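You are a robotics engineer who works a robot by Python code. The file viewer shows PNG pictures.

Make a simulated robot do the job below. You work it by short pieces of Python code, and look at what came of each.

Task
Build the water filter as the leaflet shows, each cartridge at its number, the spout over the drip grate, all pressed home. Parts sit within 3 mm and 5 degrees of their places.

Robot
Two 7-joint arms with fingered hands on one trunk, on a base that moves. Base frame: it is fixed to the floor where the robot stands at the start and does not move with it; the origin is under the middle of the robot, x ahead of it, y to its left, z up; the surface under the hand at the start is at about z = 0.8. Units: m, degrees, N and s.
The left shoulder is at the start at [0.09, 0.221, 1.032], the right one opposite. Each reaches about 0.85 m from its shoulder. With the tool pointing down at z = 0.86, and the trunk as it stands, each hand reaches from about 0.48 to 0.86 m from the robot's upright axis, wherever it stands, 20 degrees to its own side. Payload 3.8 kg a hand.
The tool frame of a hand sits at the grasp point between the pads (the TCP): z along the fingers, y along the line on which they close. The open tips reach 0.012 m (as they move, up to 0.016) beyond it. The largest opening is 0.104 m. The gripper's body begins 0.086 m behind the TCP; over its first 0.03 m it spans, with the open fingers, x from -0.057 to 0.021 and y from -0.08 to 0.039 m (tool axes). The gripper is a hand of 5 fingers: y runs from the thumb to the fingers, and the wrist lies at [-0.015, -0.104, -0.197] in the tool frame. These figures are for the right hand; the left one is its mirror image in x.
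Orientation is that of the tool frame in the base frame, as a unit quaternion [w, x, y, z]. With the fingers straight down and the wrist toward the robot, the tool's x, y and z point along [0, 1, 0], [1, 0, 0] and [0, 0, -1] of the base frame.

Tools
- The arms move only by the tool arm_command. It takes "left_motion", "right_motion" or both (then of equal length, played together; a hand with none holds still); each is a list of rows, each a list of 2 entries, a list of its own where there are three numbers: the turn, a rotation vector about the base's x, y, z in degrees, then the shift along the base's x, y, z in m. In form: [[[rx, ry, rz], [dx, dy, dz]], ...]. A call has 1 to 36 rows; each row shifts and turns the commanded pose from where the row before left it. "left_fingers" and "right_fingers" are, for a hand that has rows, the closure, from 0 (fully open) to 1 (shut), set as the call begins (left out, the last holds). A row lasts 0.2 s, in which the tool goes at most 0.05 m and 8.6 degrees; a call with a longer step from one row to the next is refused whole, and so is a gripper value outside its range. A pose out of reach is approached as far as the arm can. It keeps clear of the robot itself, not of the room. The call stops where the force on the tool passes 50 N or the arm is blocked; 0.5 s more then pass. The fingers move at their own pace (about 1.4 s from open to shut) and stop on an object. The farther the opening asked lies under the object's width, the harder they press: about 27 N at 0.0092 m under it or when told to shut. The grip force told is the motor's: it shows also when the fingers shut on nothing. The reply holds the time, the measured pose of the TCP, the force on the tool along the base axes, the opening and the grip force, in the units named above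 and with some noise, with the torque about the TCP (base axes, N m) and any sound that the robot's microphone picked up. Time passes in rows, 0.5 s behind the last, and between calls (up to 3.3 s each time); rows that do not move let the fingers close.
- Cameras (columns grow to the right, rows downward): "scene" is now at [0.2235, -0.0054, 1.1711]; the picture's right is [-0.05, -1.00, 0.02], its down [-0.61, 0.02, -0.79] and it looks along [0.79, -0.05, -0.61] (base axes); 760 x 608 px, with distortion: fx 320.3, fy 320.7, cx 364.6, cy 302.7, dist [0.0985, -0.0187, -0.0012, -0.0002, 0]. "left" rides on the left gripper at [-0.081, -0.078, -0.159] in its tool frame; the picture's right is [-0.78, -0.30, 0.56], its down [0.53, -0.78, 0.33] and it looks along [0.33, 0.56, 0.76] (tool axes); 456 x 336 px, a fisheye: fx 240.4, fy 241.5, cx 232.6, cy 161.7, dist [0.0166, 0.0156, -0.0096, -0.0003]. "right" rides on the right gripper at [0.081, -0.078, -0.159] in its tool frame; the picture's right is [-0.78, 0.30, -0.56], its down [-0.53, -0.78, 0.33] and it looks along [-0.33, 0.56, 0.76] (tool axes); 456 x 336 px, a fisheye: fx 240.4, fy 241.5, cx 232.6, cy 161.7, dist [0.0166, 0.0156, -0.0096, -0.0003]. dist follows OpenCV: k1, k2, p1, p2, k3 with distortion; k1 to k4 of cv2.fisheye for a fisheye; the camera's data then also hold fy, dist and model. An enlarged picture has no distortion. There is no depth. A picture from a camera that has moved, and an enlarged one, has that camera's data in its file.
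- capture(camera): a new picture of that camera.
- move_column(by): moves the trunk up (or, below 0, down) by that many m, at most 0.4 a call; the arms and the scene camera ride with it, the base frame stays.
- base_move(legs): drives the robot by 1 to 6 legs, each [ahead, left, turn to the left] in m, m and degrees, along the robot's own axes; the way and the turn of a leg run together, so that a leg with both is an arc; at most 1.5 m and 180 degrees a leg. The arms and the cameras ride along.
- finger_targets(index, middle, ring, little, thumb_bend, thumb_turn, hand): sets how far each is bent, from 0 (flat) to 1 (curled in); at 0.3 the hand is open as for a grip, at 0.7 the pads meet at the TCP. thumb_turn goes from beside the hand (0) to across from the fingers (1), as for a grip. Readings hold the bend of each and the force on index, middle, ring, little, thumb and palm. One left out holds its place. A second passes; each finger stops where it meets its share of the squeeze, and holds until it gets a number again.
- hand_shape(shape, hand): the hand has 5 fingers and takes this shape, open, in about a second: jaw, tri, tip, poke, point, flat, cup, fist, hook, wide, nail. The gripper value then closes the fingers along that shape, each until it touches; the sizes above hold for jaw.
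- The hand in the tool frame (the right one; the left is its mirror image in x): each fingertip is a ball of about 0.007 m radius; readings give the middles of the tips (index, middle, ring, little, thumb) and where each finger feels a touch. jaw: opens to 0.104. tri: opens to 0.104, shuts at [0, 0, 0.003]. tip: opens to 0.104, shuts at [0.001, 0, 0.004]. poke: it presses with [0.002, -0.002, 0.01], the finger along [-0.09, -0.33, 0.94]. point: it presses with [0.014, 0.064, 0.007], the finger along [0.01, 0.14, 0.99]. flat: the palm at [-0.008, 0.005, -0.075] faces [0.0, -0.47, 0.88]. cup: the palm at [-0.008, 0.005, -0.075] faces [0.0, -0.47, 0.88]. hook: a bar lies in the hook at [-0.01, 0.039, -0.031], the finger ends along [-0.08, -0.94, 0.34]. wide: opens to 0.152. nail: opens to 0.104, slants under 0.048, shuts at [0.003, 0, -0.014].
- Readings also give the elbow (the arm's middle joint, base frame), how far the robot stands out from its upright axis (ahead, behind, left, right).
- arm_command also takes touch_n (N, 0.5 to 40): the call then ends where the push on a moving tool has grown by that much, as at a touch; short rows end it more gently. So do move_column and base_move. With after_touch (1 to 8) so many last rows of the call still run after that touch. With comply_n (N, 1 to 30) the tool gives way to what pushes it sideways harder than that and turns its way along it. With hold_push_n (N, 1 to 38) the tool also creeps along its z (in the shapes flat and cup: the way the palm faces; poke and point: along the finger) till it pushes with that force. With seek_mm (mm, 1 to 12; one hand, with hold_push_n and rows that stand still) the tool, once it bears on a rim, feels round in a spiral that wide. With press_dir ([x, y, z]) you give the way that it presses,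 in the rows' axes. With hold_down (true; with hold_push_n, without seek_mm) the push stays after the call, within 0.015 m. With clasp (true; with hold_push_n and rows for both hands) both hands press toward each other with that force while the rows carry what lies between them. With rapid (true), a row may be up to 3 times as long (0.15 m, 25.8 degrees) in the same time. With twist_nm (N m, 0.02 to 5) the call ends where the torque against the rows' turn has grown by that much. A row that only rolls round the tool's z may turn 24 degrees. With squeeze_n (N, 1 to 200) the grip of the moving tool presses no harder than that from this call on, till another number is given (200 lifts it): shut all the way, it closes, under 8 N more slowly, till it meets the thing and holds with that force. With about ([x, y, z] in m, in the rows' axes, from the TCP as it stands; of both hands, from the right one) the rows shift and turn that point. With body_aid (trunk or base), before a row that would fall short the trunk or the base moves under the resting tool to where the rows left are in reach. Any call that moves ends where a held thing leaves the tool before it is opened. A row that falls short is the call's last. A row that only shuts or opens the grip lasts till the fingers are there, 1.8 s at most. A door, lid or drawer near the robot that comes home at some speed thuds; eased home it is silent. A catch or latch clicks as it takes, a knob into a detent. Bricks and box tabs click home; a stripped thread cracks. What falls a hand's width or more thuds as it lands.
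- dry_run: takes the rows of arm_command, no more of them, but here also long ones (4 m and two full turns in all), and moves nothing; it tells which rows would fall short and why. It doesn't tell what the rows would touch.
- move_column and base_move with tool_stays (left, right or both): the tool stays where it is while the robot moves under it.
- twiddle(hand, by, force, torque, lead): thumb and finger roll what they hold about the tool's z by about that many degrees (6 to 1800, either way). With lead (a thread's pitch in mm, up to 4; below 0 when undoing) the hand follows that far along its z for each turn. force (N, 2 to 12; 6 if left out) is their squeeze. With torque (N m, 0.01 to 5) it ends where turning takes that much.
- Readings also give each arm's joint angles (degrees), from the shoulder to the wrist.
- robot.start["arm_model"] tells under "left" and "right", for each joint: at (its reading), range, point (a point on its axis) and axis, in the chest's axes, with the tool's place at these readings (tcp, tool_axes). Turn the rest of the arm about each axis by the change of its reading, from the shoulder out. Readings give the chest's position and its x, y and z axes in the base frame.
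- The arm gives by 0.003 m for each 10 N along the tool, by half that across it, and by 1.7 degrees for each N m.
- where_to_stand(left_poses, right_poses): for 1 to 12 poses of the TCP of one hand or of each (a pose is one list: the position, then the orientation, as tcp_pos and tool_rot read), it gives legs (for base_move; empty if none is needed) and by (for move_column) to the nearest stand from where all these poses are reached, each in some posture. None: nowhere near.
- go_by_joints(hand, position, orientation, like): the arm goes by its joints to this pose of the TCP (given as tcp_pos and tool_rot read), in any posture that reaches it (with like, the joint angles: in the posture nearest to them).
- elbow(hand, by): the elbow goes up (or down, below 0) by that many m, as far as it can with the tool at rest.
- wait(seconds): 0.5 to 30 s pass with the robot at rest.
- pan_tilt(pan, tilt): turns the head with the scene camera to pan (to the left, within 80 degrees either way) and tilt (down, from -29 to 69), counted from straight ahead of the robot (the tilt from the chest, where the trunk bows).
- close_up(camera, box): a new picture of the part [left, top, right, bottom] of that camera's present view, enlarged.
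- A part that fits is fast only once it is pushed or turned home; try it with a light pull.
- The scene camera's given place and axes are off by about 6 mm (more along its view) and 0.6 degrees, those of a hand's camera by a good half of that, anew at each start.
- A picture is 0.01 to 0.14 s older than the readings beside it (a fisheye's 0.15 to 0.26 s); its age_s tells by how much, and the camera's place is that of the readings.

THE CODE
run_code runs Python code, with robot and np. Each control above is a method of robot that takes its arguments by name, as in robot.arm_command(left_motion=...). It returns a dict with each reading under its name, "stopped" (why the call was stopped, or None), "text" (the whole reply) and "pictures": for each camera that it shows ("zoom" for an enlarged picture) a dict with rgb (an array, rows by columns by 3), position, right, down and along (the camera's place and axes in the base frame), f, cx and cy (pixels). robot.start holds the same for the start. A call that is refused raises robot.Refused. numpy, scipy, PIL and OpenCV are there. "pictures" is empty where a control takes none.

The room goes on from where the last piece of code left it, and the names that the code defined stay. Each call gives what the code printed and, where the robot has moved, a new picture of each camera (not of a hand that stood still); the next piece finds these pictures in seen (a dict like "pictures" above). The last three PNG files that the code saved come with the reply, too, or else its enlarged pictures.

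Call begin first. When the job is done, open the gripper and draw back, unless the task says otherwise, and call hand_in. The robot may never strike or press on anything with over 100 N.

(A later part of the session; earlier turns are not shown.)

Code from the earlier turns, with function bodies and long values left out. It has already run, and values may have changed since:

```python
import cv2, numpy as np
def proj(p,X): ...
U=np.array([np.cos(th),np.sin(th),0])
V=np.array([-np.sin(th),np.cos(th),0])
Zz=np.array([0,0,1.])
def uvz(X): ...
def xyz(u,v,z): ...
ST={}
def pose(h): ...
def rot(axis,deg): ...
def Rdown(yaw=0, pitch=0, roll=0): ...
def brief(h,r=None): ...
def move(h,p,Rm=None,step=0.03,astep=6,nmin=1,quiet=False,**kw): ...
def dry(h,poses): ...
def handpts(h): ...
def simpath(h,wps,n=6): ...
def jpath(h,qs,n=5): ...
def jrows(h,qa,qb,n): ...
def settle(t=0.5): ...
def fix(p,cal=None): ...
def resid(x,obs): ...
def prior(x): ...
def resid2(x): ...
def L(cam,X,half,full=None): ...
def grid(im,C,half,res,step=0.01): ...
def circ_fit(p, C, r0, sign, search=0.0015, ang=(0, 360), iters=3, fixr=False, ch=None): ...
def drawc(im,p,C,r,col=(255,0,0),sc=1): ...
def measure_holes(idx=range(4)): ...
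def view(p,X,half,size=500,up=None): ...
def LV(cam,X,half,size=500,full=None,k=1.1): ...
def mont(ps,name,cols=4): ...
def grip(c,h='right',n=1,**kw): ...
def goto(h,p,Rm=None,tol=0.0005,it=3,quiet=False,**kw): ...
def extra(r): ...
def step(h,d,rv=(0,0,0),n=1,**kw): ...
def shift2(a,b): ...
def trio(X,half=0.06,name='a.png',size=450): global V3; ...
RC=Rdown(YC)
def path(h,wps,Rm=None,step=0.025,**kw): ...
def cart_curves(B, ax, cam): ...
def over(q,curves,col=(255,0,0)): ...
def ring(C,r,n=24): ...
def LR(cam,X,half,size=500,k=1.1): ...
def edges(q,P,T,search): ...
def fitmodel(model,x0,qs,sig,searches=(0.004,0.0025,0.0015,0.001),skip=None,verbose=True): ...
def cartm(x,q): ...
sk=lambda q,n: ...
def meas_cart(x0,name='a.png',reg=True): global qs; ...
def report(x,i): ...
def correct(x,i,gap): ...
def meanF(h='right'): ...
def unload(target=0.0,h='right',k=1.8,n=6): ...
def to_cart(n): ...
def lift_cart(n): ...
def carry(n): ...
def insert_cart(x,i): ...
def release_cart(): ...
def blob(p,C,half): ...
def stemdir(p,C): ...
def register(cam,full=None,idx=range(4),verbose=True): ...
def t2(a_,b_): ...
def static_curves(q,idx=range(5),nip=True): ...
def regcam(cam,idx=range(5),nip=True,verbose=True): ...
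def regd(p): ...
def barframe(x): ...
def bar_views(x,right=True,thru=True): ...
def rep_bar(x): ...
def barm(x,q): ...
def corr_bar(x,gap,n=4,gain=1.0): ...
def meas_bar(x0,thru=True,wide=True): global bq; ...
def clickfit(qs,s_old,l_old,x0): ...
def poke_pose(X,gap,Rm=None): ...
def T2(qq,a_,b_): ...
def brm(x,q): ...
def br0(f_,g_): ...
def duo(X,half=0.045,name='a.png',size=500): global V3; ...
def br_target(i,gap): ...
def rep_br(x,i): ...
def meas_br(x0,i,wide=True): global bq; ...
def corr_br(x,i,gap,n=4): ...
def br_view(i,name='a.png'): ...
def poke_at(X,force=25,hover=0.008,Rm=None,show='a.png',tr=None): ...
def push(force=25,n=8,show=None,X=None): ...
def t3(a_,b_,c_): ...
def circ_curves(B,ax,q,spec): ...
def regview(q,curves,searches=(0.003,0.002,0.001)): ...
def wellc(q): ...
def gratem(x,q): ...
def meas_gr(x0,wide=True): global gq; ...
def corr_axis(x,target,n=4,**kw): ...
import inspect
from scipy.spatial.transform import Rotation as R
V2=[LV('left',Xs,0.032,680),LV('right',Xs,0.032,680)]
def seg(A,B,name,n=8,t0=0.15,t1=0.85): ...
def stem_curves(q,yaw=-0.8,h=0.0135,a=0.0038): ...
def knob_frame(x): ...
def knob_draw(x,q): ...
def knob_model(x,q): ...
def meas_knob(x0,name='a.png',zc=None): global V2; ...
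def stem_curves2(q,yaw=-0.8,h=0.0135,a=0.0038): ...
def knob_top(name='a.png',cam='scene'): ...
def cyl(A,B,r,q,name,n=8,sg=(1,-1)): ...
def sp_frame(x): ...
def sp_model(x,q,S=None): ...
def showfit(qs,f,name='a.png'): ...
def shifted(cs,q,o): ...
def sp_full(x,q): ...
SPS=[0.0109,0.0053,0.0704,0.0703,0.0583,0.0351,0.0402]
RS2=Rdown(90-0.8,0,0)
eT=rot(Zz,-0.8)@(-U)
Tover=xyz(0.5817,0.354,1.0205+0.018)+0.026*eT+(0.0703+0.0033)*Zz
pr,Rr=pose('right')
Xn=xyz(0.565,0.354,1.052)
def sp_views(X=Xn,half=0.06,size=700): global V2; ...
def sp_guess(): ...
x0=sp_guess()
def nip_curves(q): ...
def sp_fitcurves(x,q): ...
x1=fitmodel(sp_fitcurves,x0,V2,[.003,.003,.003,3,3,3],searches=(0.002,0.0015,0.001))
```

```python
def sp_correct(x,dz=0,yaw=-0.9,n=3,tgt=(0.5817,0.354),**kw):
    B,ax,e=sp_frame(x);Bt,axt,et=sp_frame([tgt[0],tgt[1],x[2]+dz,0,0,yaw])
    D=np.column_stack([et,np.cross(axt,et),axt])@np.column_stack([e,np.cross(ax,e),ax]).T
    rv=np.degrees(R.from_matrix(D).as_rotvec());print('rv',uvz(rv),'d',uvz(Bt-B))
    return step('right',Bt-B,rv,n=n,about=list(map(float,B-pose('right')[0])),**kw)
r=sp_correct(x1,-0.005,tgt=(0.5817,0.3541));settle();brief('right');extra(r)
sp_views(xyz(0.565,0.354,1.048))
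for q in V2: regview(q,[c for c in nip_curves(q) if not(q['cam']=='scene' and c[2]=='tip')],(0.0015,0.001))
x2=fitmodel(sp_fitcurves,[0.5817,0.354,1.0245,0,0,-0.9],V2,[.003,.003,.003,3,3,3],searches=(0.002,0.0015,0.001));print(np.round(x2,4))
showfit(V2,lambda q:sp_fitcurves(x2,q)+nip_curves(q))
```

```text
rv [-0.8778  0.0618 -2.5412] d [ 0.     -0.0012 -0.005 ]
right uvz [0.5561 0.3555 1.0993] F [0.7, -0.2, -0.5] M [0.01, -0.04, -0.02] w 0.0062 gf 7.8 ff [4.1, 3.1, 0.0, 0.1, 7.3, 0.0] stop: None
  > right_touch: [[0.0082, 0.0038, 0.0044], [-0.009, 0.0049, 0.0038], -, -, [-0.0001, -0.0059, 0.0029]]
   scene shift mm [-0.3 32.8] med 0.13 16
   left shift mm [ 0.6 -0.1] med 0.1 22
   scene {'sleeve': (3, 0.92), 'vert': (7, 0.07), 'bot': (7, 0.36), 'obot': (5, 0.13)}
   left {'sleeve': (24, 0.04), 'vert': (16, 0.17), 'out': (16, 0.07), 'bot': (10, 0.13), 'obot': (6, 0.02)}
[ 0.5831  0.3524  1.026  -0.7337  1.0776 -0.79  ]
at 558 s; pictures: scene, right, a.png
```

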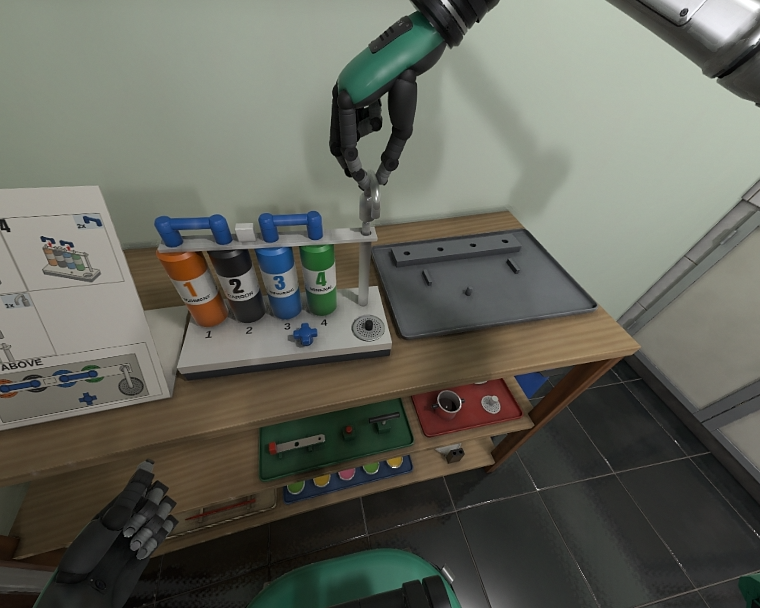

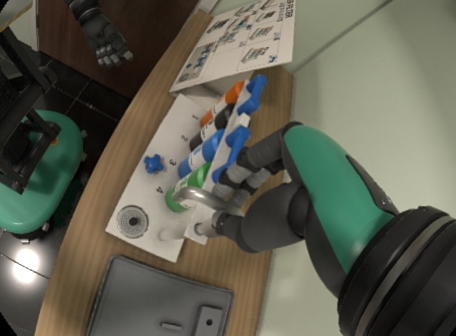

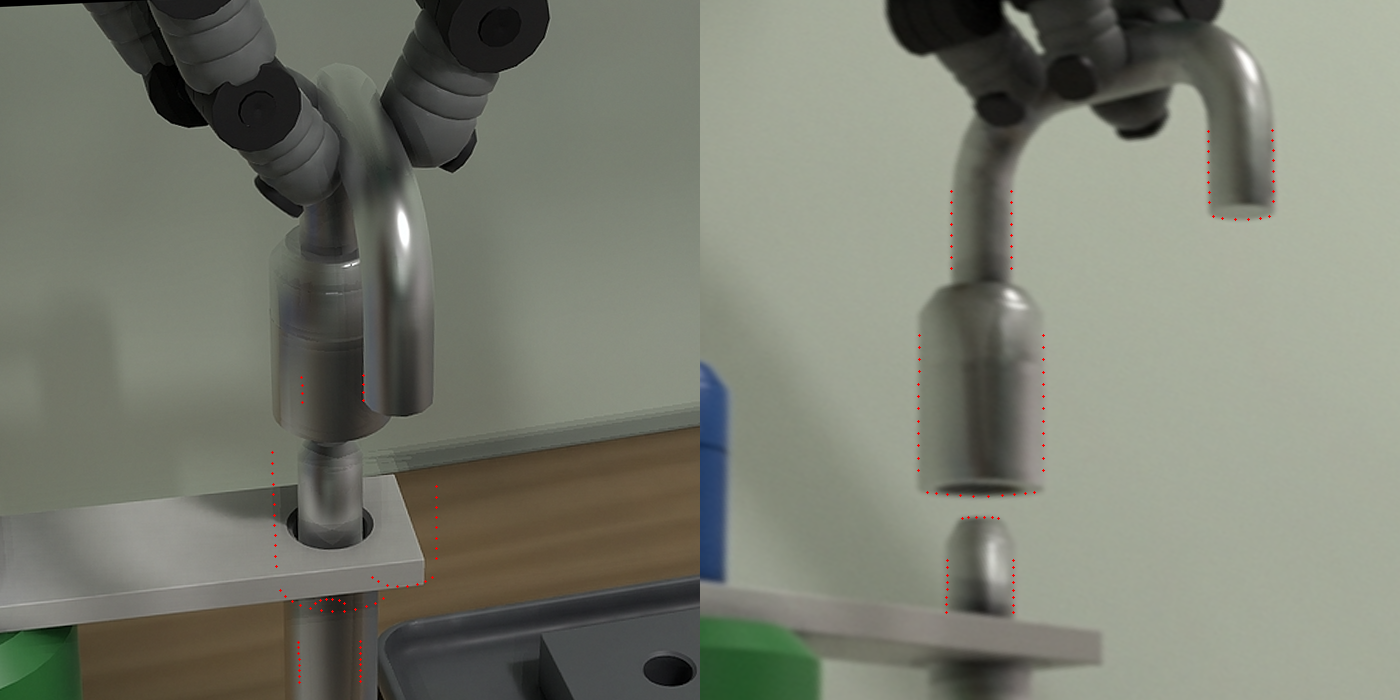

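```python
def sp_meas(x0,zc,name='a.png',reg=True):
    sp_views(xyz(0.565,0.354,zc))
    q=V2[0];cy=q['cy']
    if reg:
        regview(q,[c for c in nip_curves(q) if c[2]!='tip']+cyl(xyz(0.5817,0.354,0.965),xyz(0.5817,0.354,0.98),0.009,q,'r',1)[:0]+circ_curves(xyz(0.5817,0.354,1.001),Zz,q,[('arc',0.0078,0,-70,70,10,'hole')]),(0.0015,0.001))
        regview(V2[1],nip_curves(V2[1]),(0.0015,0.001))
    else:
        V2[0]['cx']+=-1.7;V2[1]['cx']+=3
    x=fitmodel(sp_fitcurves,x0,V2,[.003,.003,.003,3,3,3],searches=(0.002,0.0015,0.001));print(np.round(x,4))
    showfit(V2,lambda q:sp_fitcurves(x,q)+nip_curves(q),name);return x
x2=sp_meas([0.5817,0.354,1.0255,0,0,-0.9],1.048)
```

```text
scene shift mm [-0.3  1.4] med 0.22 26
   left shift mm [ 0.5 -0.1] med 0.06 22
   scene {'sleeve': (12, 0.09), 'out': (8, 0.05), 'vert': (7, 0.68), 'bot': (12, 0.29), 'obot': (8, 0.1)}
   left {'sleeve': (24, 0.08), 'vert': (16, 0.12), 'out': (16, 0.05), 'bot': (10, 0.12), 'obot': (6, 0.54)}
[ 0.5823  0.3532  1.0261 -0.4664  0.6712 -0.8479]
at 558 s; pictures: a.png
```

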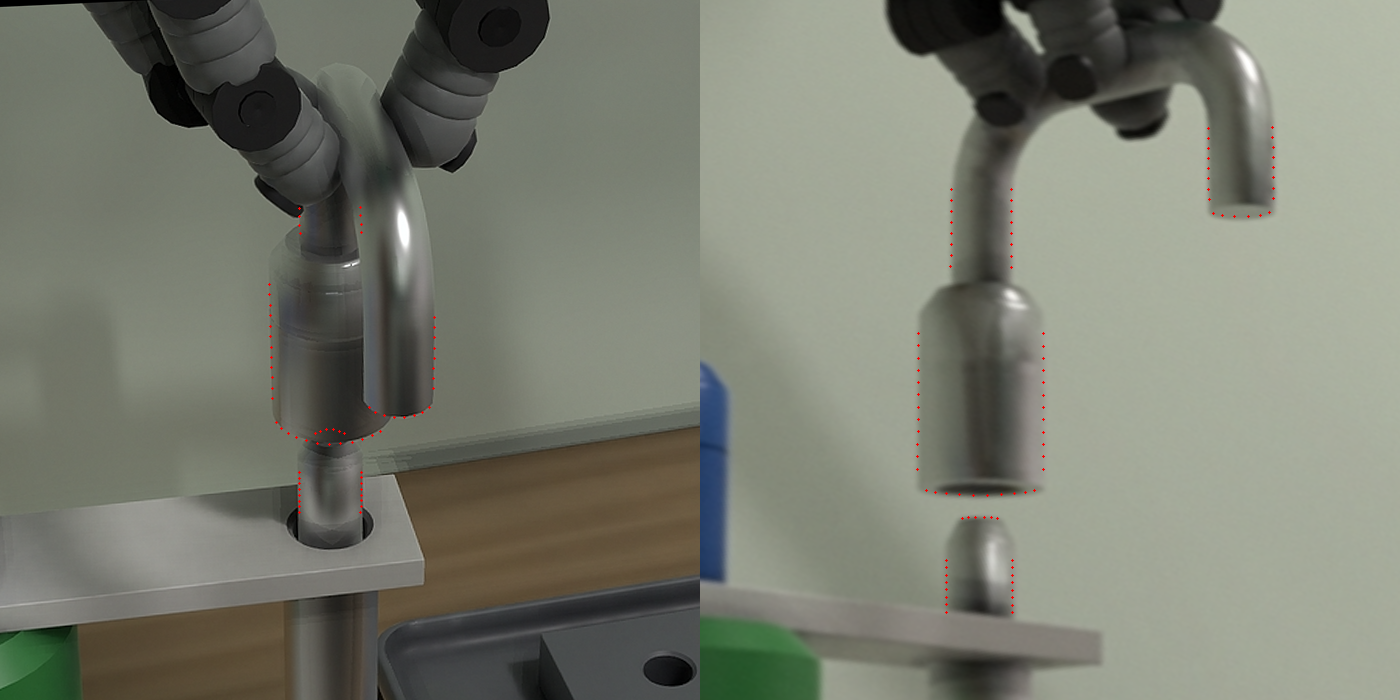

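```python
step('right',xyz(-0.0004,0.0005,-0.003),n=2)
r=step('right',(0,0,-0.012),n=10,touch_n=2);settle();brief('right');extra(r)
x3=sp_meas([0.5817,0.354,ST['right_tcp_pos'][2]-0.0733,0,0,-0.9],1.04,reg=False)
```

```text
right uvz [0.5548 0.3557 1.0831] F [0.2, -0.1, -1.2] M [0.01, -0.01, -0.01] w 0.0065 gf 8.1 ff [4.1, 3.1, 0.0, 0.1, 7.3, 0.0] stop: None
  > right_touch: [[0.0087, 0.0054, 0.0043], [-0.009, 0.0054, 0.004], -, -, [-0.0003, -0.007, 0.0033]]
   scene {'sleeve': (12, 0.11), 'out': (8, 0.16), 'vert': (8, 0.69), 'bot': (12, 0.11), 'obot': (8, 0.25)}
   left {'sleeve': (24, 0.08), 'vert': (16, 0.17), 'out': (16, 0.09), 'bot': (10, 0.52), 'obot': (6, 0.09)}
[ 0.5813  0.3544  1.0102 -0.0865  0.0682 -2.8439]
at 562 s; pictures: scene, right, a.png
```

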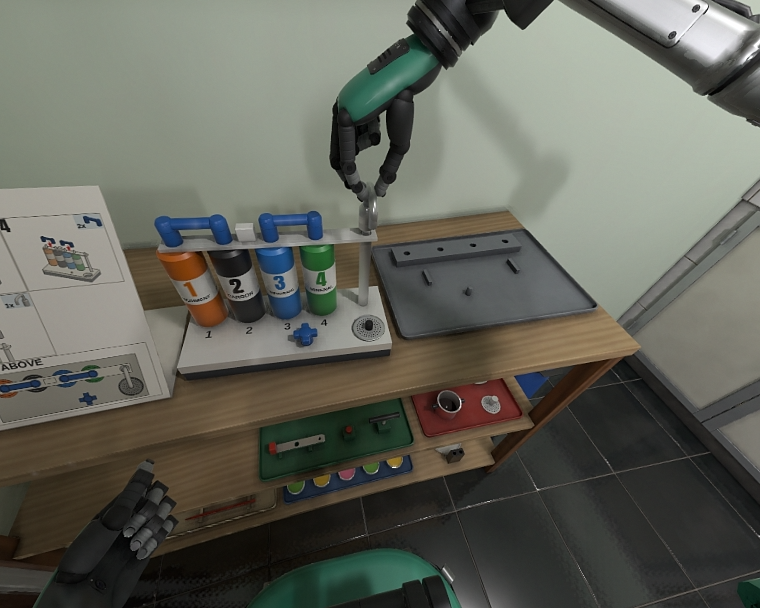

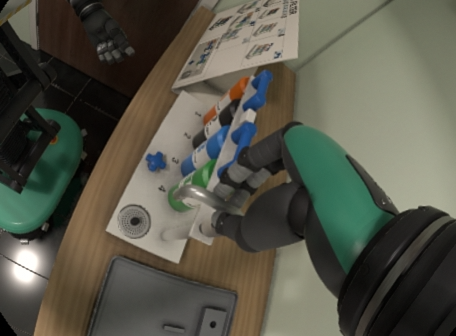

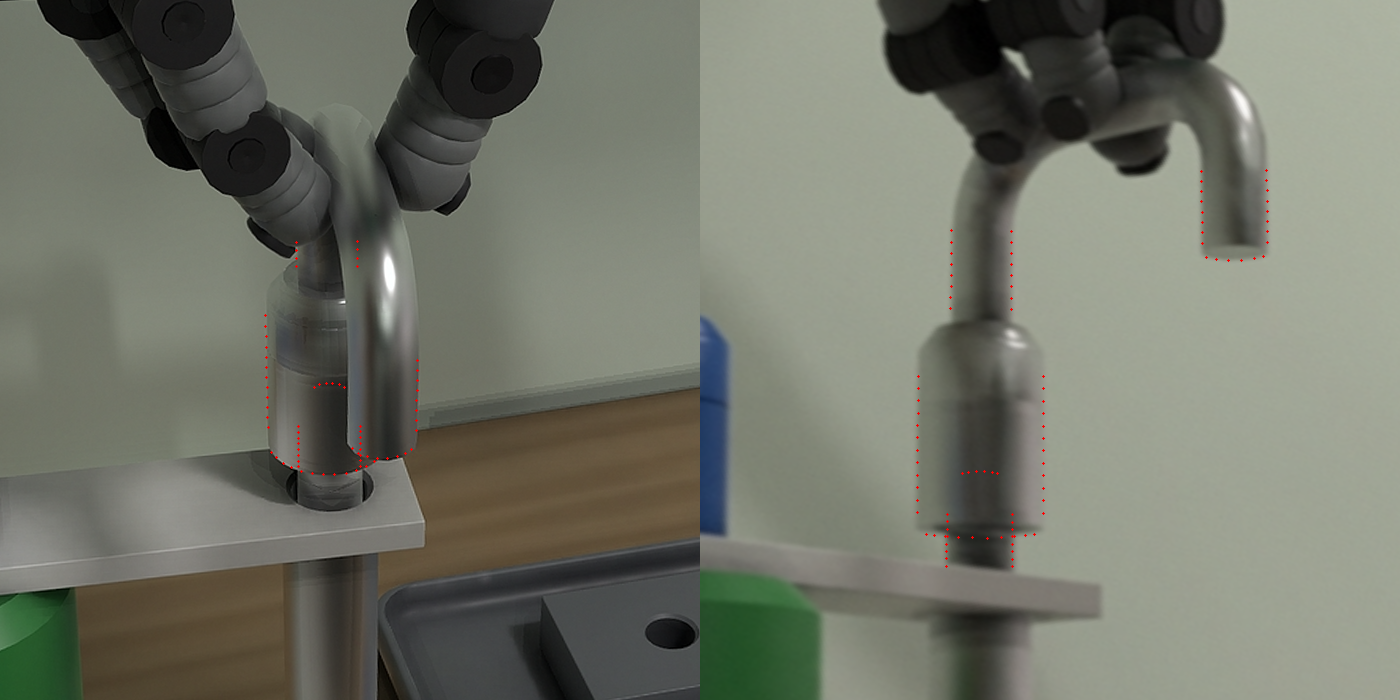

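```python
r=sp_correct(x3,-0.002,yaw=-0.9,tgt=(0.5817,0.3541));settle();brief('right');extra(r)
x3=sp_meas([0.5817,0.354,ST['right_tcp_pos'][2]-0.0733,0,0,-0.9],1.04,reg=False)
```

```text
rv [0.0668 0.0876 1.9438] d [ 0.0004 -0.0003 -0.002 ]
right uvz [0.5567 0.3555 1.0821] F [0.9, 0.2, -0.7] M [0.0, -0.01, 0.03] w 0.0065 gf 8.3 ff [4.3, 3.1, 0.0, 0.0, 7.3, 0.0] stop: None
  > right_touch: [[0.0081, 0.0049, 0.0037], [-0.0092, 0.005, 0.0042], -, -, [0.0001, -0.0058, 0.0035]]
   scene {'sleeve': (12, 0.06), 'out': (8, 0.18), 'vert': (5, 0.74), 'bot': (12, 0.11), 'obot': (8, 0.21)}
   left {'sleeve': (24, 0.06), 'vert': (16, 0.19), 'out': (16, 0.11), 'bot': (8, 0.51), 'obot': (6, 0.16)}
[ 0.5818  0.3538  1.0081 -0.1572  0.0976 -1.0173]
at 563 s; pictures: scene, a.png
```

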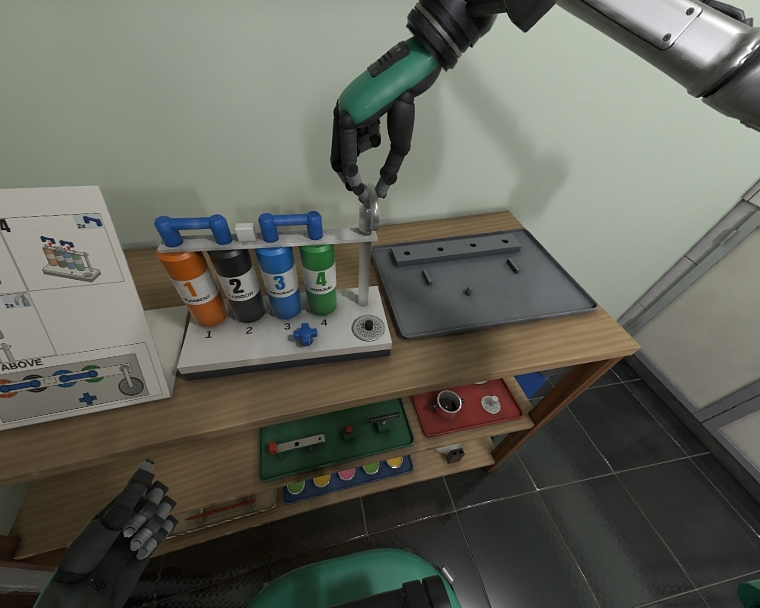

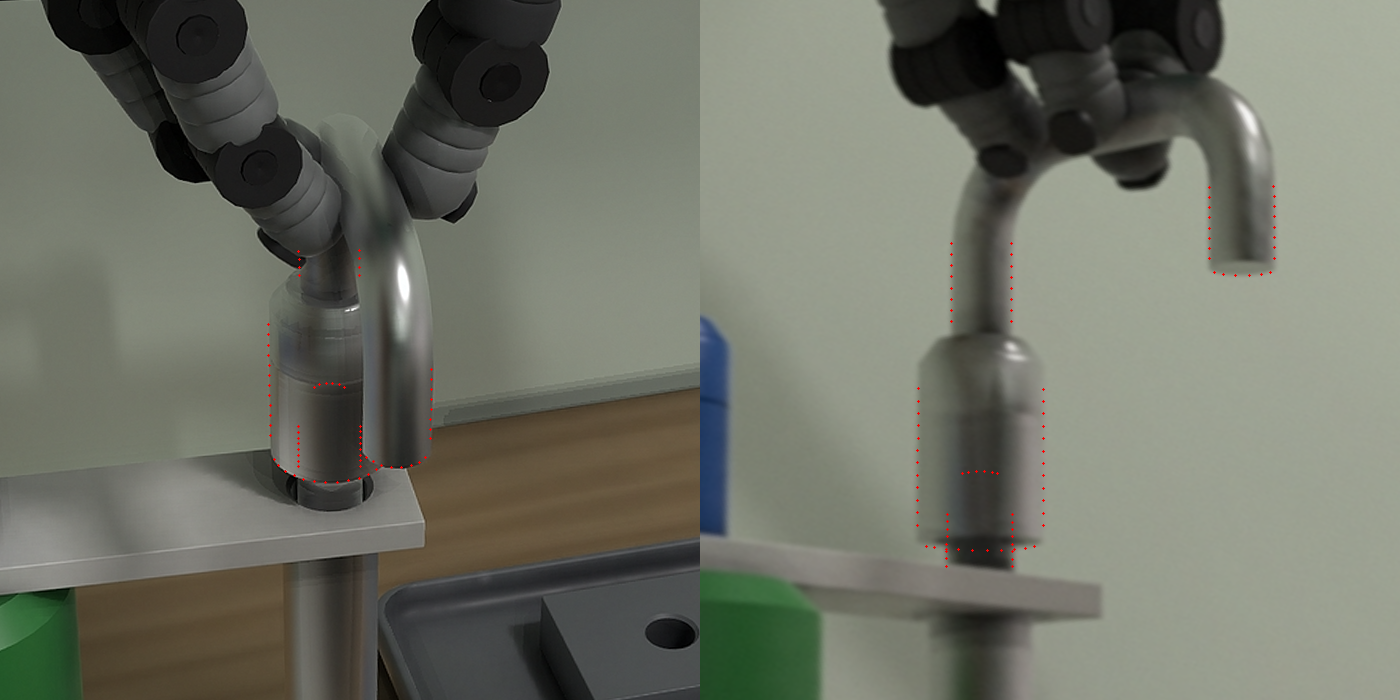

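```python
r=step('right',(0,0,-0.010),n=10,touch_n=2.5);settle();brief('right');extra(r);print(r['stopped'])
x4=sp_meas([0.5817,0.354,ST['right_tcp_pos'][2]-0.0728,0,0,-0.9],1.036,reg=False)
```

```text
right uvz [0.5547 0.3554 1.074 ] F [0.6, -1.2, 0.1] M [0.01, -0.03, -0.01] w 0.0078 gf 7.5 ff [3.8, 3.8, 0.0, 0.0, 8.3, 0.0] stop: None
  > right_touch: [[0.0076, 0.0054, 0.0041], [-0.0083, 0.0052, 0.0029], -, -, [-0.0012, -0.0062, 0.0032]]
  > heard: snap
  > stopped in row 10 (right hand): the force on the tool changed by as much as was asked; the commanded pose now lies on the row's line, as far along as the tool got
stopped in row 10 (right hand): the force on the tool changed by as much as was asked; the commanded pose now lies on the row's line, as far along as the tool got
   scene {'sleeve': (12, 0.04), 'out': (8, 0.03), 'vert': (7, 0.12), 'bot': (12, 0.07), 'obot': (8, 0.06)}
   left {'sleeve': (23, 0.09), 'vert': (15, 0.18), 'out': (16, 0.06), 'bot': (1, 0.94), 'obot': (6, 0.68)}
[0.5814 0.354  1.0004 0.3897 0.039  0.2875]
at 567 s; pictures: scene, right, a.png
```

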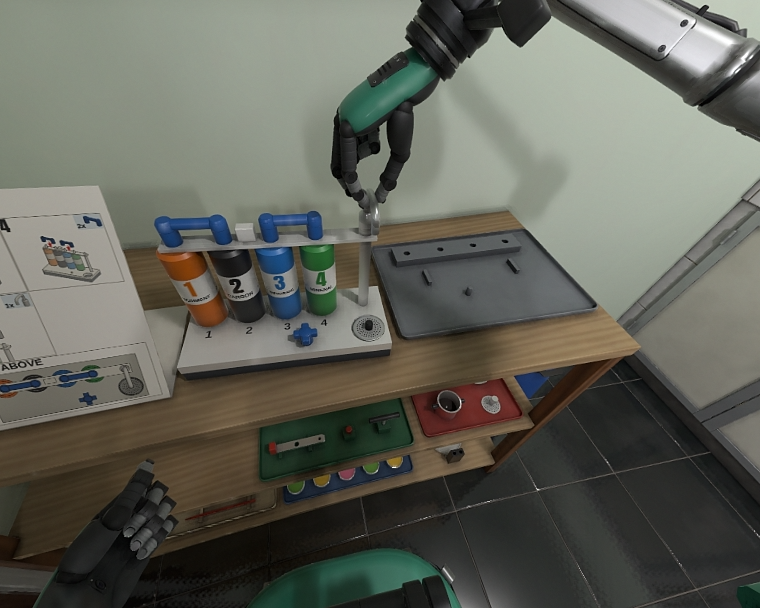

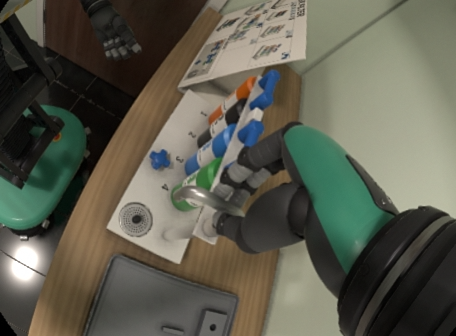

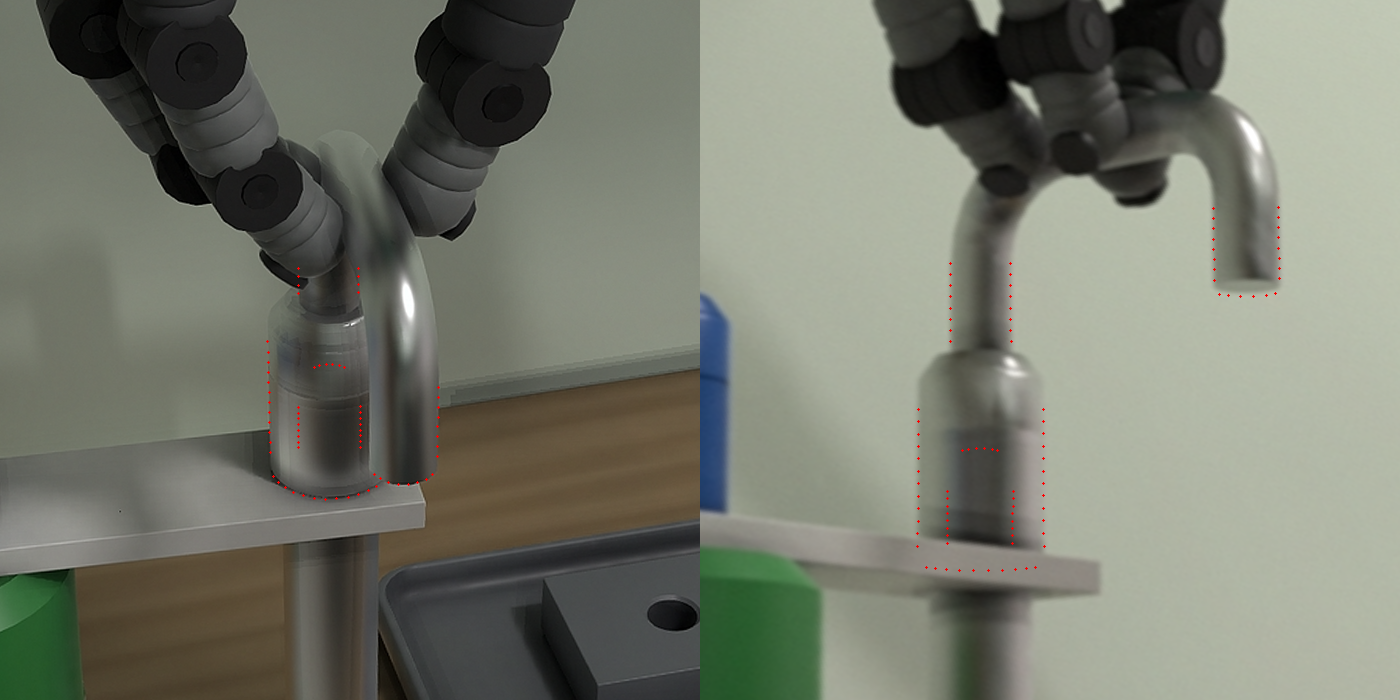

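```python
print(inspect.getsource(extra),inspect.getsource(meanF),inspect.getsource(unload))
r=step('right',(0,0,0.004),n=8,touch_n=2.5);brief('right');extra(r)
settle();print(ST['right_mean force'])
x5=sp_meas([0.5817,0.354,1.001,0,0,0],1.036,reg=False)
```

```text
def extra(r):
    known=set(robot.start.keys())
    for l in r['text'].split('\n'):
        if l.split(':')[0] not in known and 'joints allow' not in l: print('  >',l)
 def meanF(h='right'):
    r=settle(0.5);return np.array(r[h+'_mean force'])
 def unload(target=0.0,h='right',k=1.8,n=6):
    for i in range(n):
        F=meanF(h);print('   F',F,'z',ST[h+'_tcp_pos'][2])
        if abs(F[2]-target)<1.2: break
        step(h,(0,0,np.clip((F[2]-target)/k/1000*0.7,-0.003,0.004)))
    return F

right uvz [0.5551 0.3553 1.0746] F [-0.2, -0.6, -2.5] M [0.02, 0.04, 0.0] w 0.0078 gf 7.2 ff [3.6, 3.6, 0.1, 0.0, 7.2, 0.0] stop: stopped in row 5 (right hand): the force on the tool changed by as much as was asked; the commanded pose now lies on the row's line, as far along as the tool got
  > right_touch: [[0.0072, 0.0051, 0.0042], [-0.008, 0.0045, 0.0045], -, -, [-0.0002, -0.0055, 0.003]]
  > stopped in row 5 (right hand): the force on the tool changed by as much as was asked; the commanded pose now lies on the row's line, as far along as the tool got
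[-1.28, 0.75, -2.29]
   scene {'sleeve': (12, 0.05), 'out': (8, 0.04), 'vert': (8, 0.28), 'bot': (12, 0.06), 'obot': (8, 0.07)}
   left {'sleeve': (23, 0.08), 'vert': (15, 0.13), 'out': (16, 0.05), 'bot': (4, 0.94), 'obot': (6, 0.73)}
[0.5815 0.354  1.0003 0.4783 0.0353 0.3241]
at 569 s; pictures: scene, a.png
```

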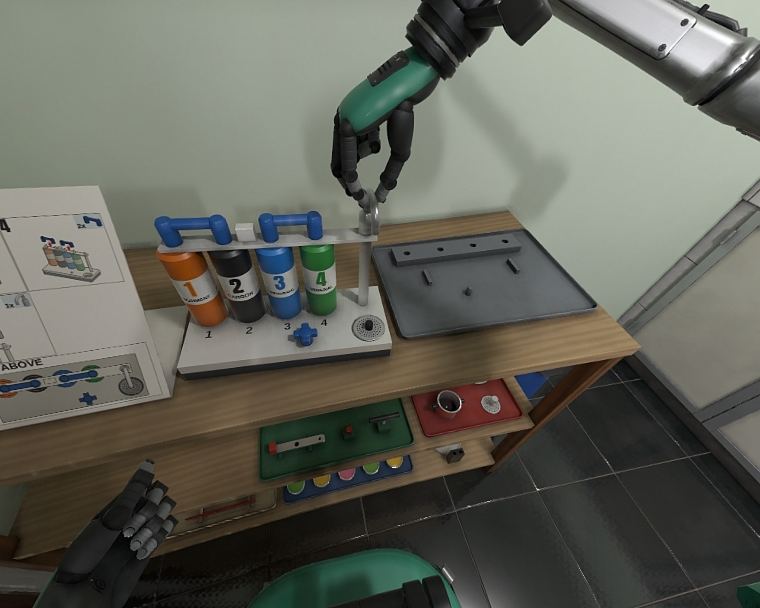

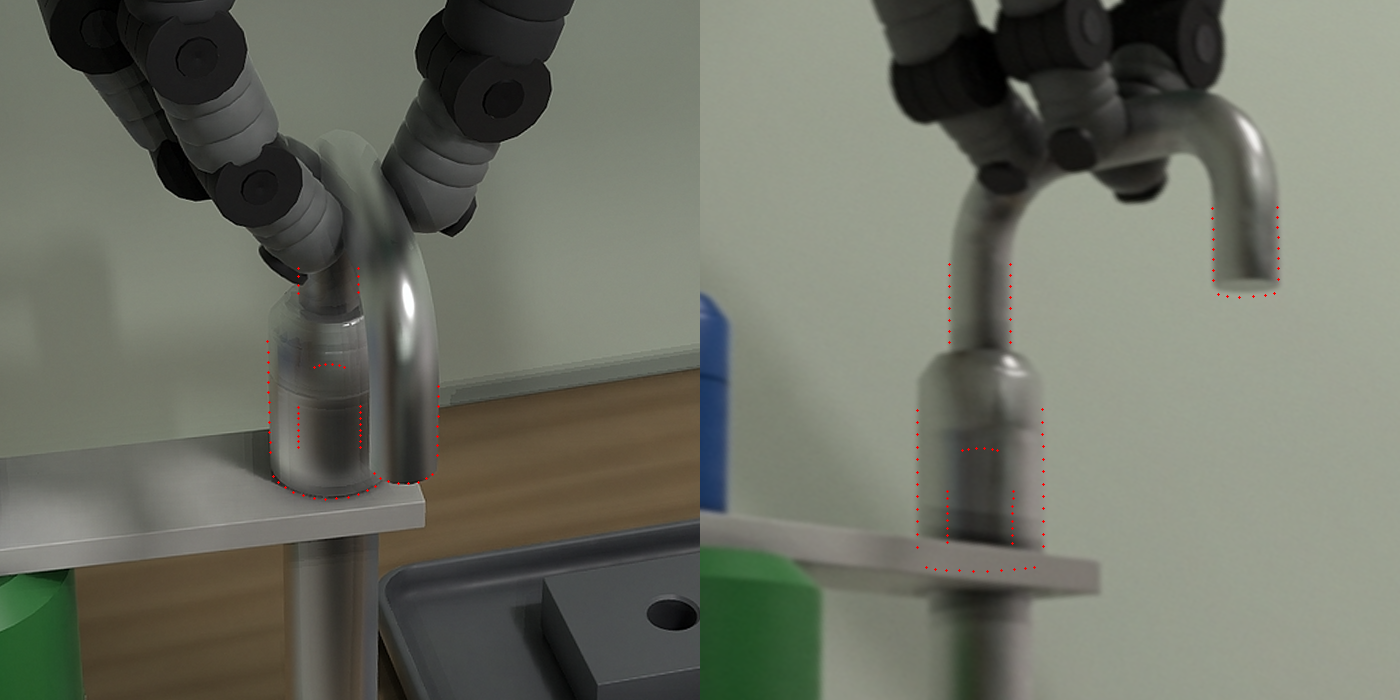

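```python
step('right',(0,0,-0.0007),n=1)
r=grip(0.70,n=3);brief('right')
r=step('right',(0,0,0.03),n=5,touch_n=3);brief('right')
r=path('right',[xyz(0.55,0.30,1.125),xyz(0.54,0.20,1.10)],RS2,step=0.02);settle()
x6=sp_meas([0.5817,0.354,1.001,0,0,0],1.036,reg=False)
Xb=xyz(0.584,0.52,1.01)
mont([LV('scene',Xb,(0.14,0.05),1400),LV('left',Xb,(0.14,0.05),1400)],'b.png',1)
```

```text
right uvz [0.5552 0.3553 1.0743] F [-0.6, -0.3, -0.6] M [0.02, -0.01, -0.03] w 0.0314 gf 0.0 ff [0.1, 0.0, 0.0, 0.0, 0.0, 0.1] stop: None
right uvz [0.5555 0.3549 1.1033] F [-0.1, 0.3, 0.2] M [-0.02, 0.03, 0.03] w 0.0314 gf 0.1 ff [0.0, 0.1, 0.0, 0.1, 0.1, 0.0] stop: None
right uvz [0.5403 0.2009 1.1004] F [-0.4, -0.5, 0.2] M [-0.01, 0.04, 0.01] w 0.0314 gf 0.1 ff [0.1, 0.0, 0.0, 0.1, 0.0, 0.1] stop: None
[94.3, 60.1, -64.6, 87.3, 119.6, -92.9, -54.7]
   scene {'sleeve': (12, 0.03), 'out': (7, 0.13), 'vert': (8, 0.36), 'bot': (12, 0.04), 'obot': (8, 0.16)}
   left {'sleeve': (21, 0.1), 'vert': (16, 0.56), 'out': (16, 0.07), 'obot': (6, 0.16)}
[ 0.581   0.3542  1.0007  0.5181 -0.0626  0.1537]
at 575 s; pictures: scene, right, a.png, b.png
```

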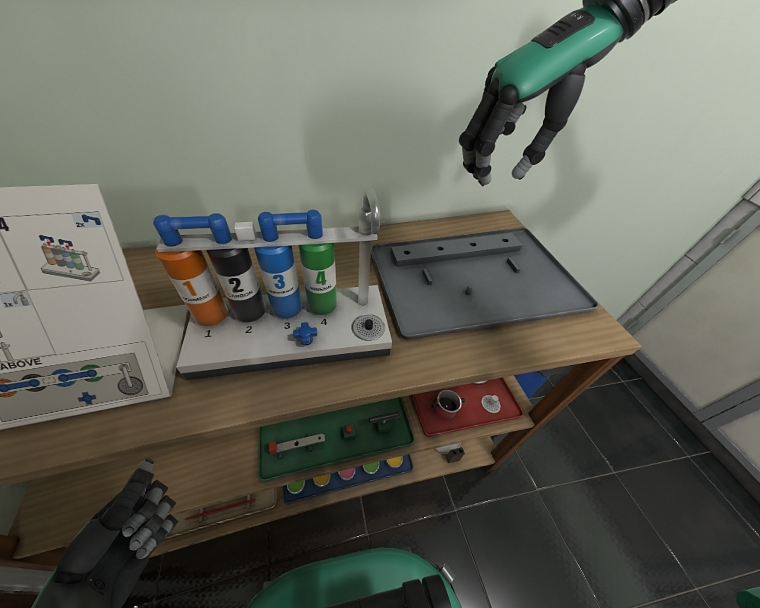

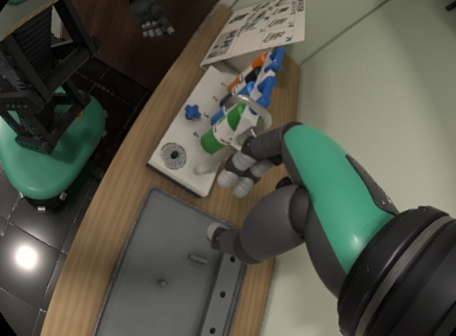

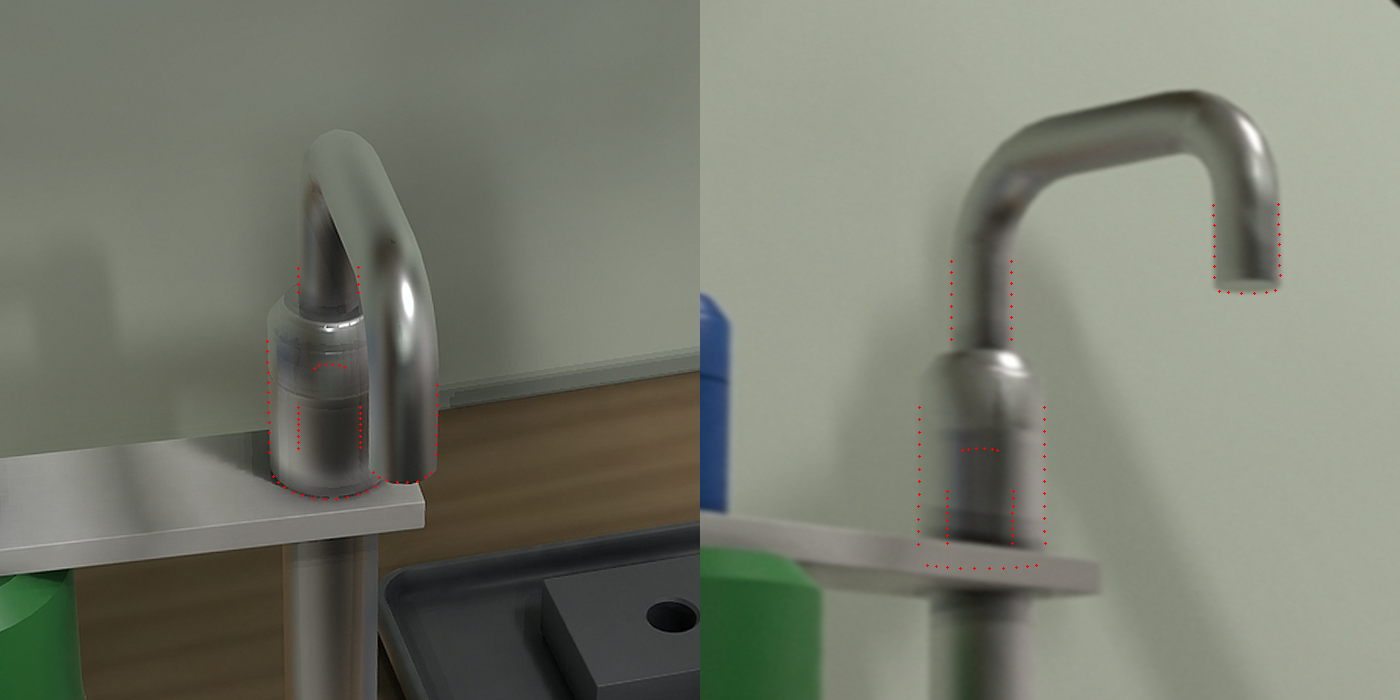

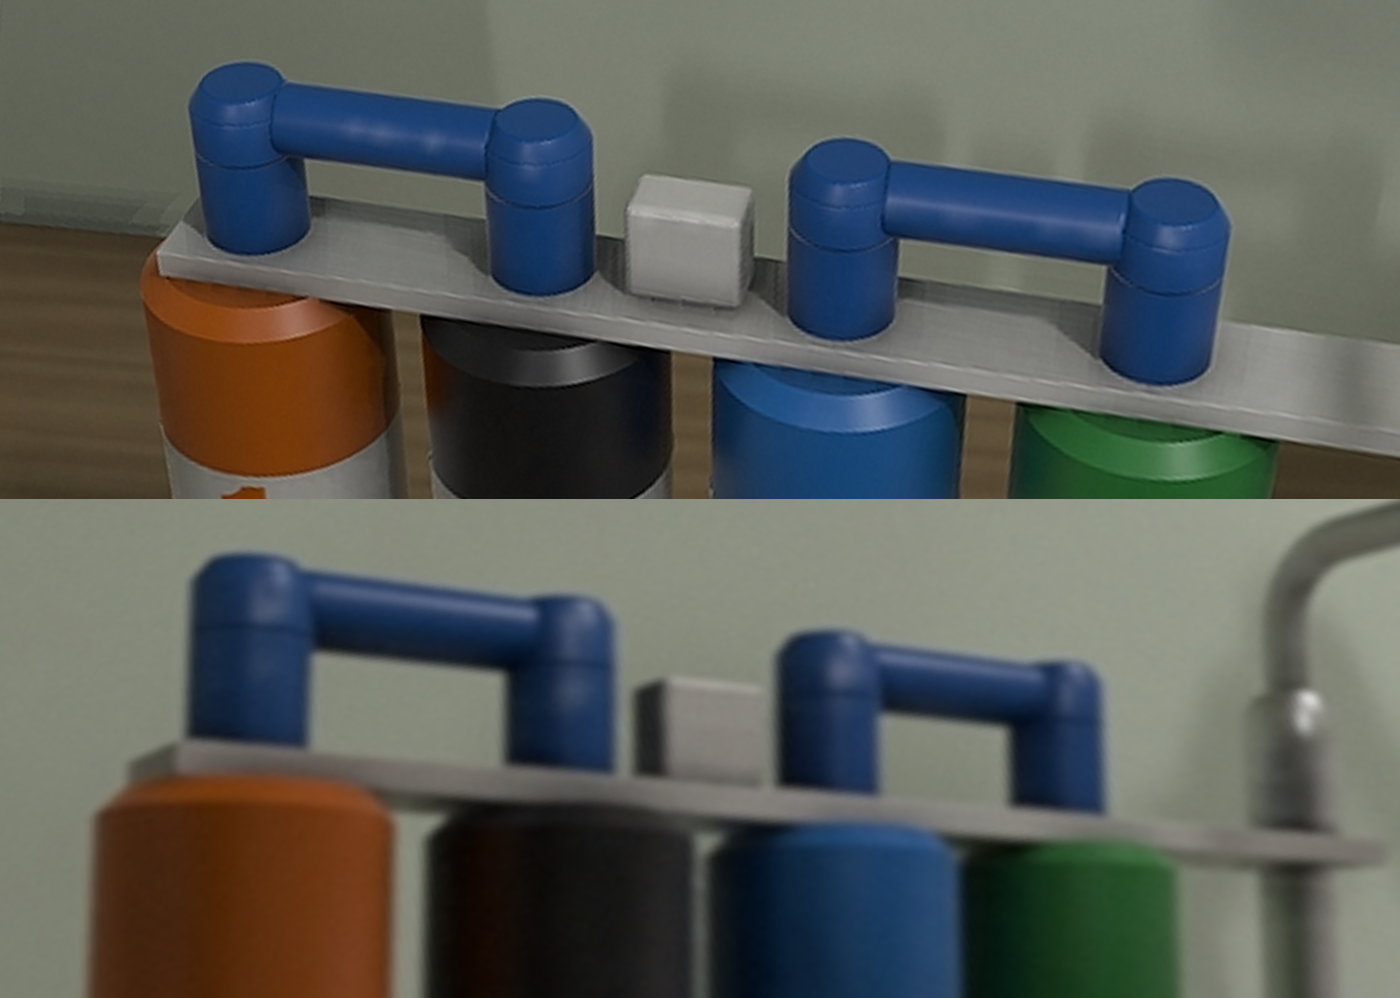

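```python
def br_model(x,q):
    C=xyz(x[0],0.4595,x[1]);d=rot(Zz,-0.8)@V
    return cyl(C-0.017*d,C+0.017*d,x[2],q,'t',12)
Xb=xyz(0.5832,0.4595,1.025);Q=[LV('scene',Xb,0.05,600),LV('left',Xb,0.05,600)]
xb=fitmodel(br_model,[0.5832,1.026,0.007],Q,[0.0005,0.003,0.001],searches=(0.003,0.0015,0.001));print(xb)
showfit(Q,lambda q:br_model(xb,q))
dry('right',[(xyz(0.55,0.22,1.125),RC),(xyz(0.57,0.4595,1.125),RC),(xyz(0.5832,0.4595,1.03),RC)])
```

```text
scene {'t': (24, 0.03)}
   left {'t': (23, 0.04)}
[0.5821 1.0286 0.0073]
every row is in reach
right fingertips at the last pose, as now bent (base frame): [[0.73, 0.229, 1.026], [0.724, 0.213, 1.026], [0.691, 0.209, 1.085], [0.686, 0.199, 1.092], [0.684, 0.237, 1.027]]
at 575 s; pictures: scene, a.png
```

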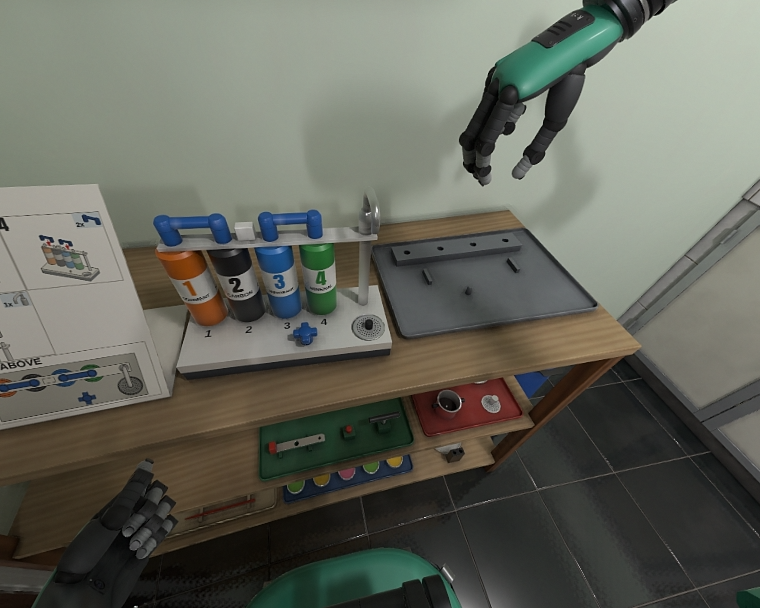

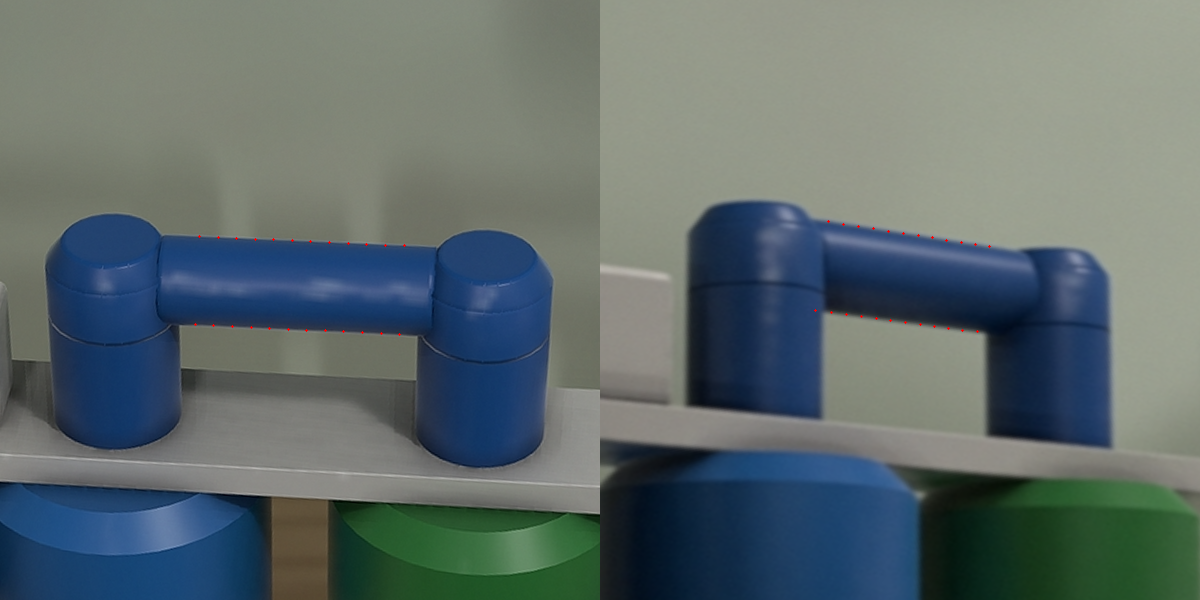

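```python
r=path('right',[(xyz(0.55,0.20,1.125),RC),(xyz(0.575,0.4595,1.125),RC),(xyz(0.5828,0.4595,1.06),RC)],step=0.025,right_fingers=0.68)
r=move('right',xyz(0.5828,0.4595,1.0325),RC,step=0.005,touch_n=2);settle()
trio(Xb,0.05,'a.png',size=500)
```

```text
right uvz [0.5835 0.4604 1.0599] F [0.4, 0.8, 0.2] M [0.02, -0.02, -0.01] w 0.0337 gf 0.0 ff [0.0, 0.0, 0.1, 0.0, 0.1, 0.0] stop: None
[103.2, 23.2, -82.8, 98.6, 61.5, -89.5, 74.8]
right uvz [0.5809 0.4589 1.0339] F [0.0, -0.4, -0.5] M [0.01, -0.01, -0.02] w 0.0337 gf 0.0 ff [0.1, 0.1, 0.0, 0.1, 0.0, 0.0] stop: None
   err [-2.0183  0.1022  1.4   ] [0.0295 0.1593 0.0642] J [100.7, 23.9, -84.3, 100.2, 58.9, -88.0, 76.4]
at 585 s; pictures: scene, right, a.png
```

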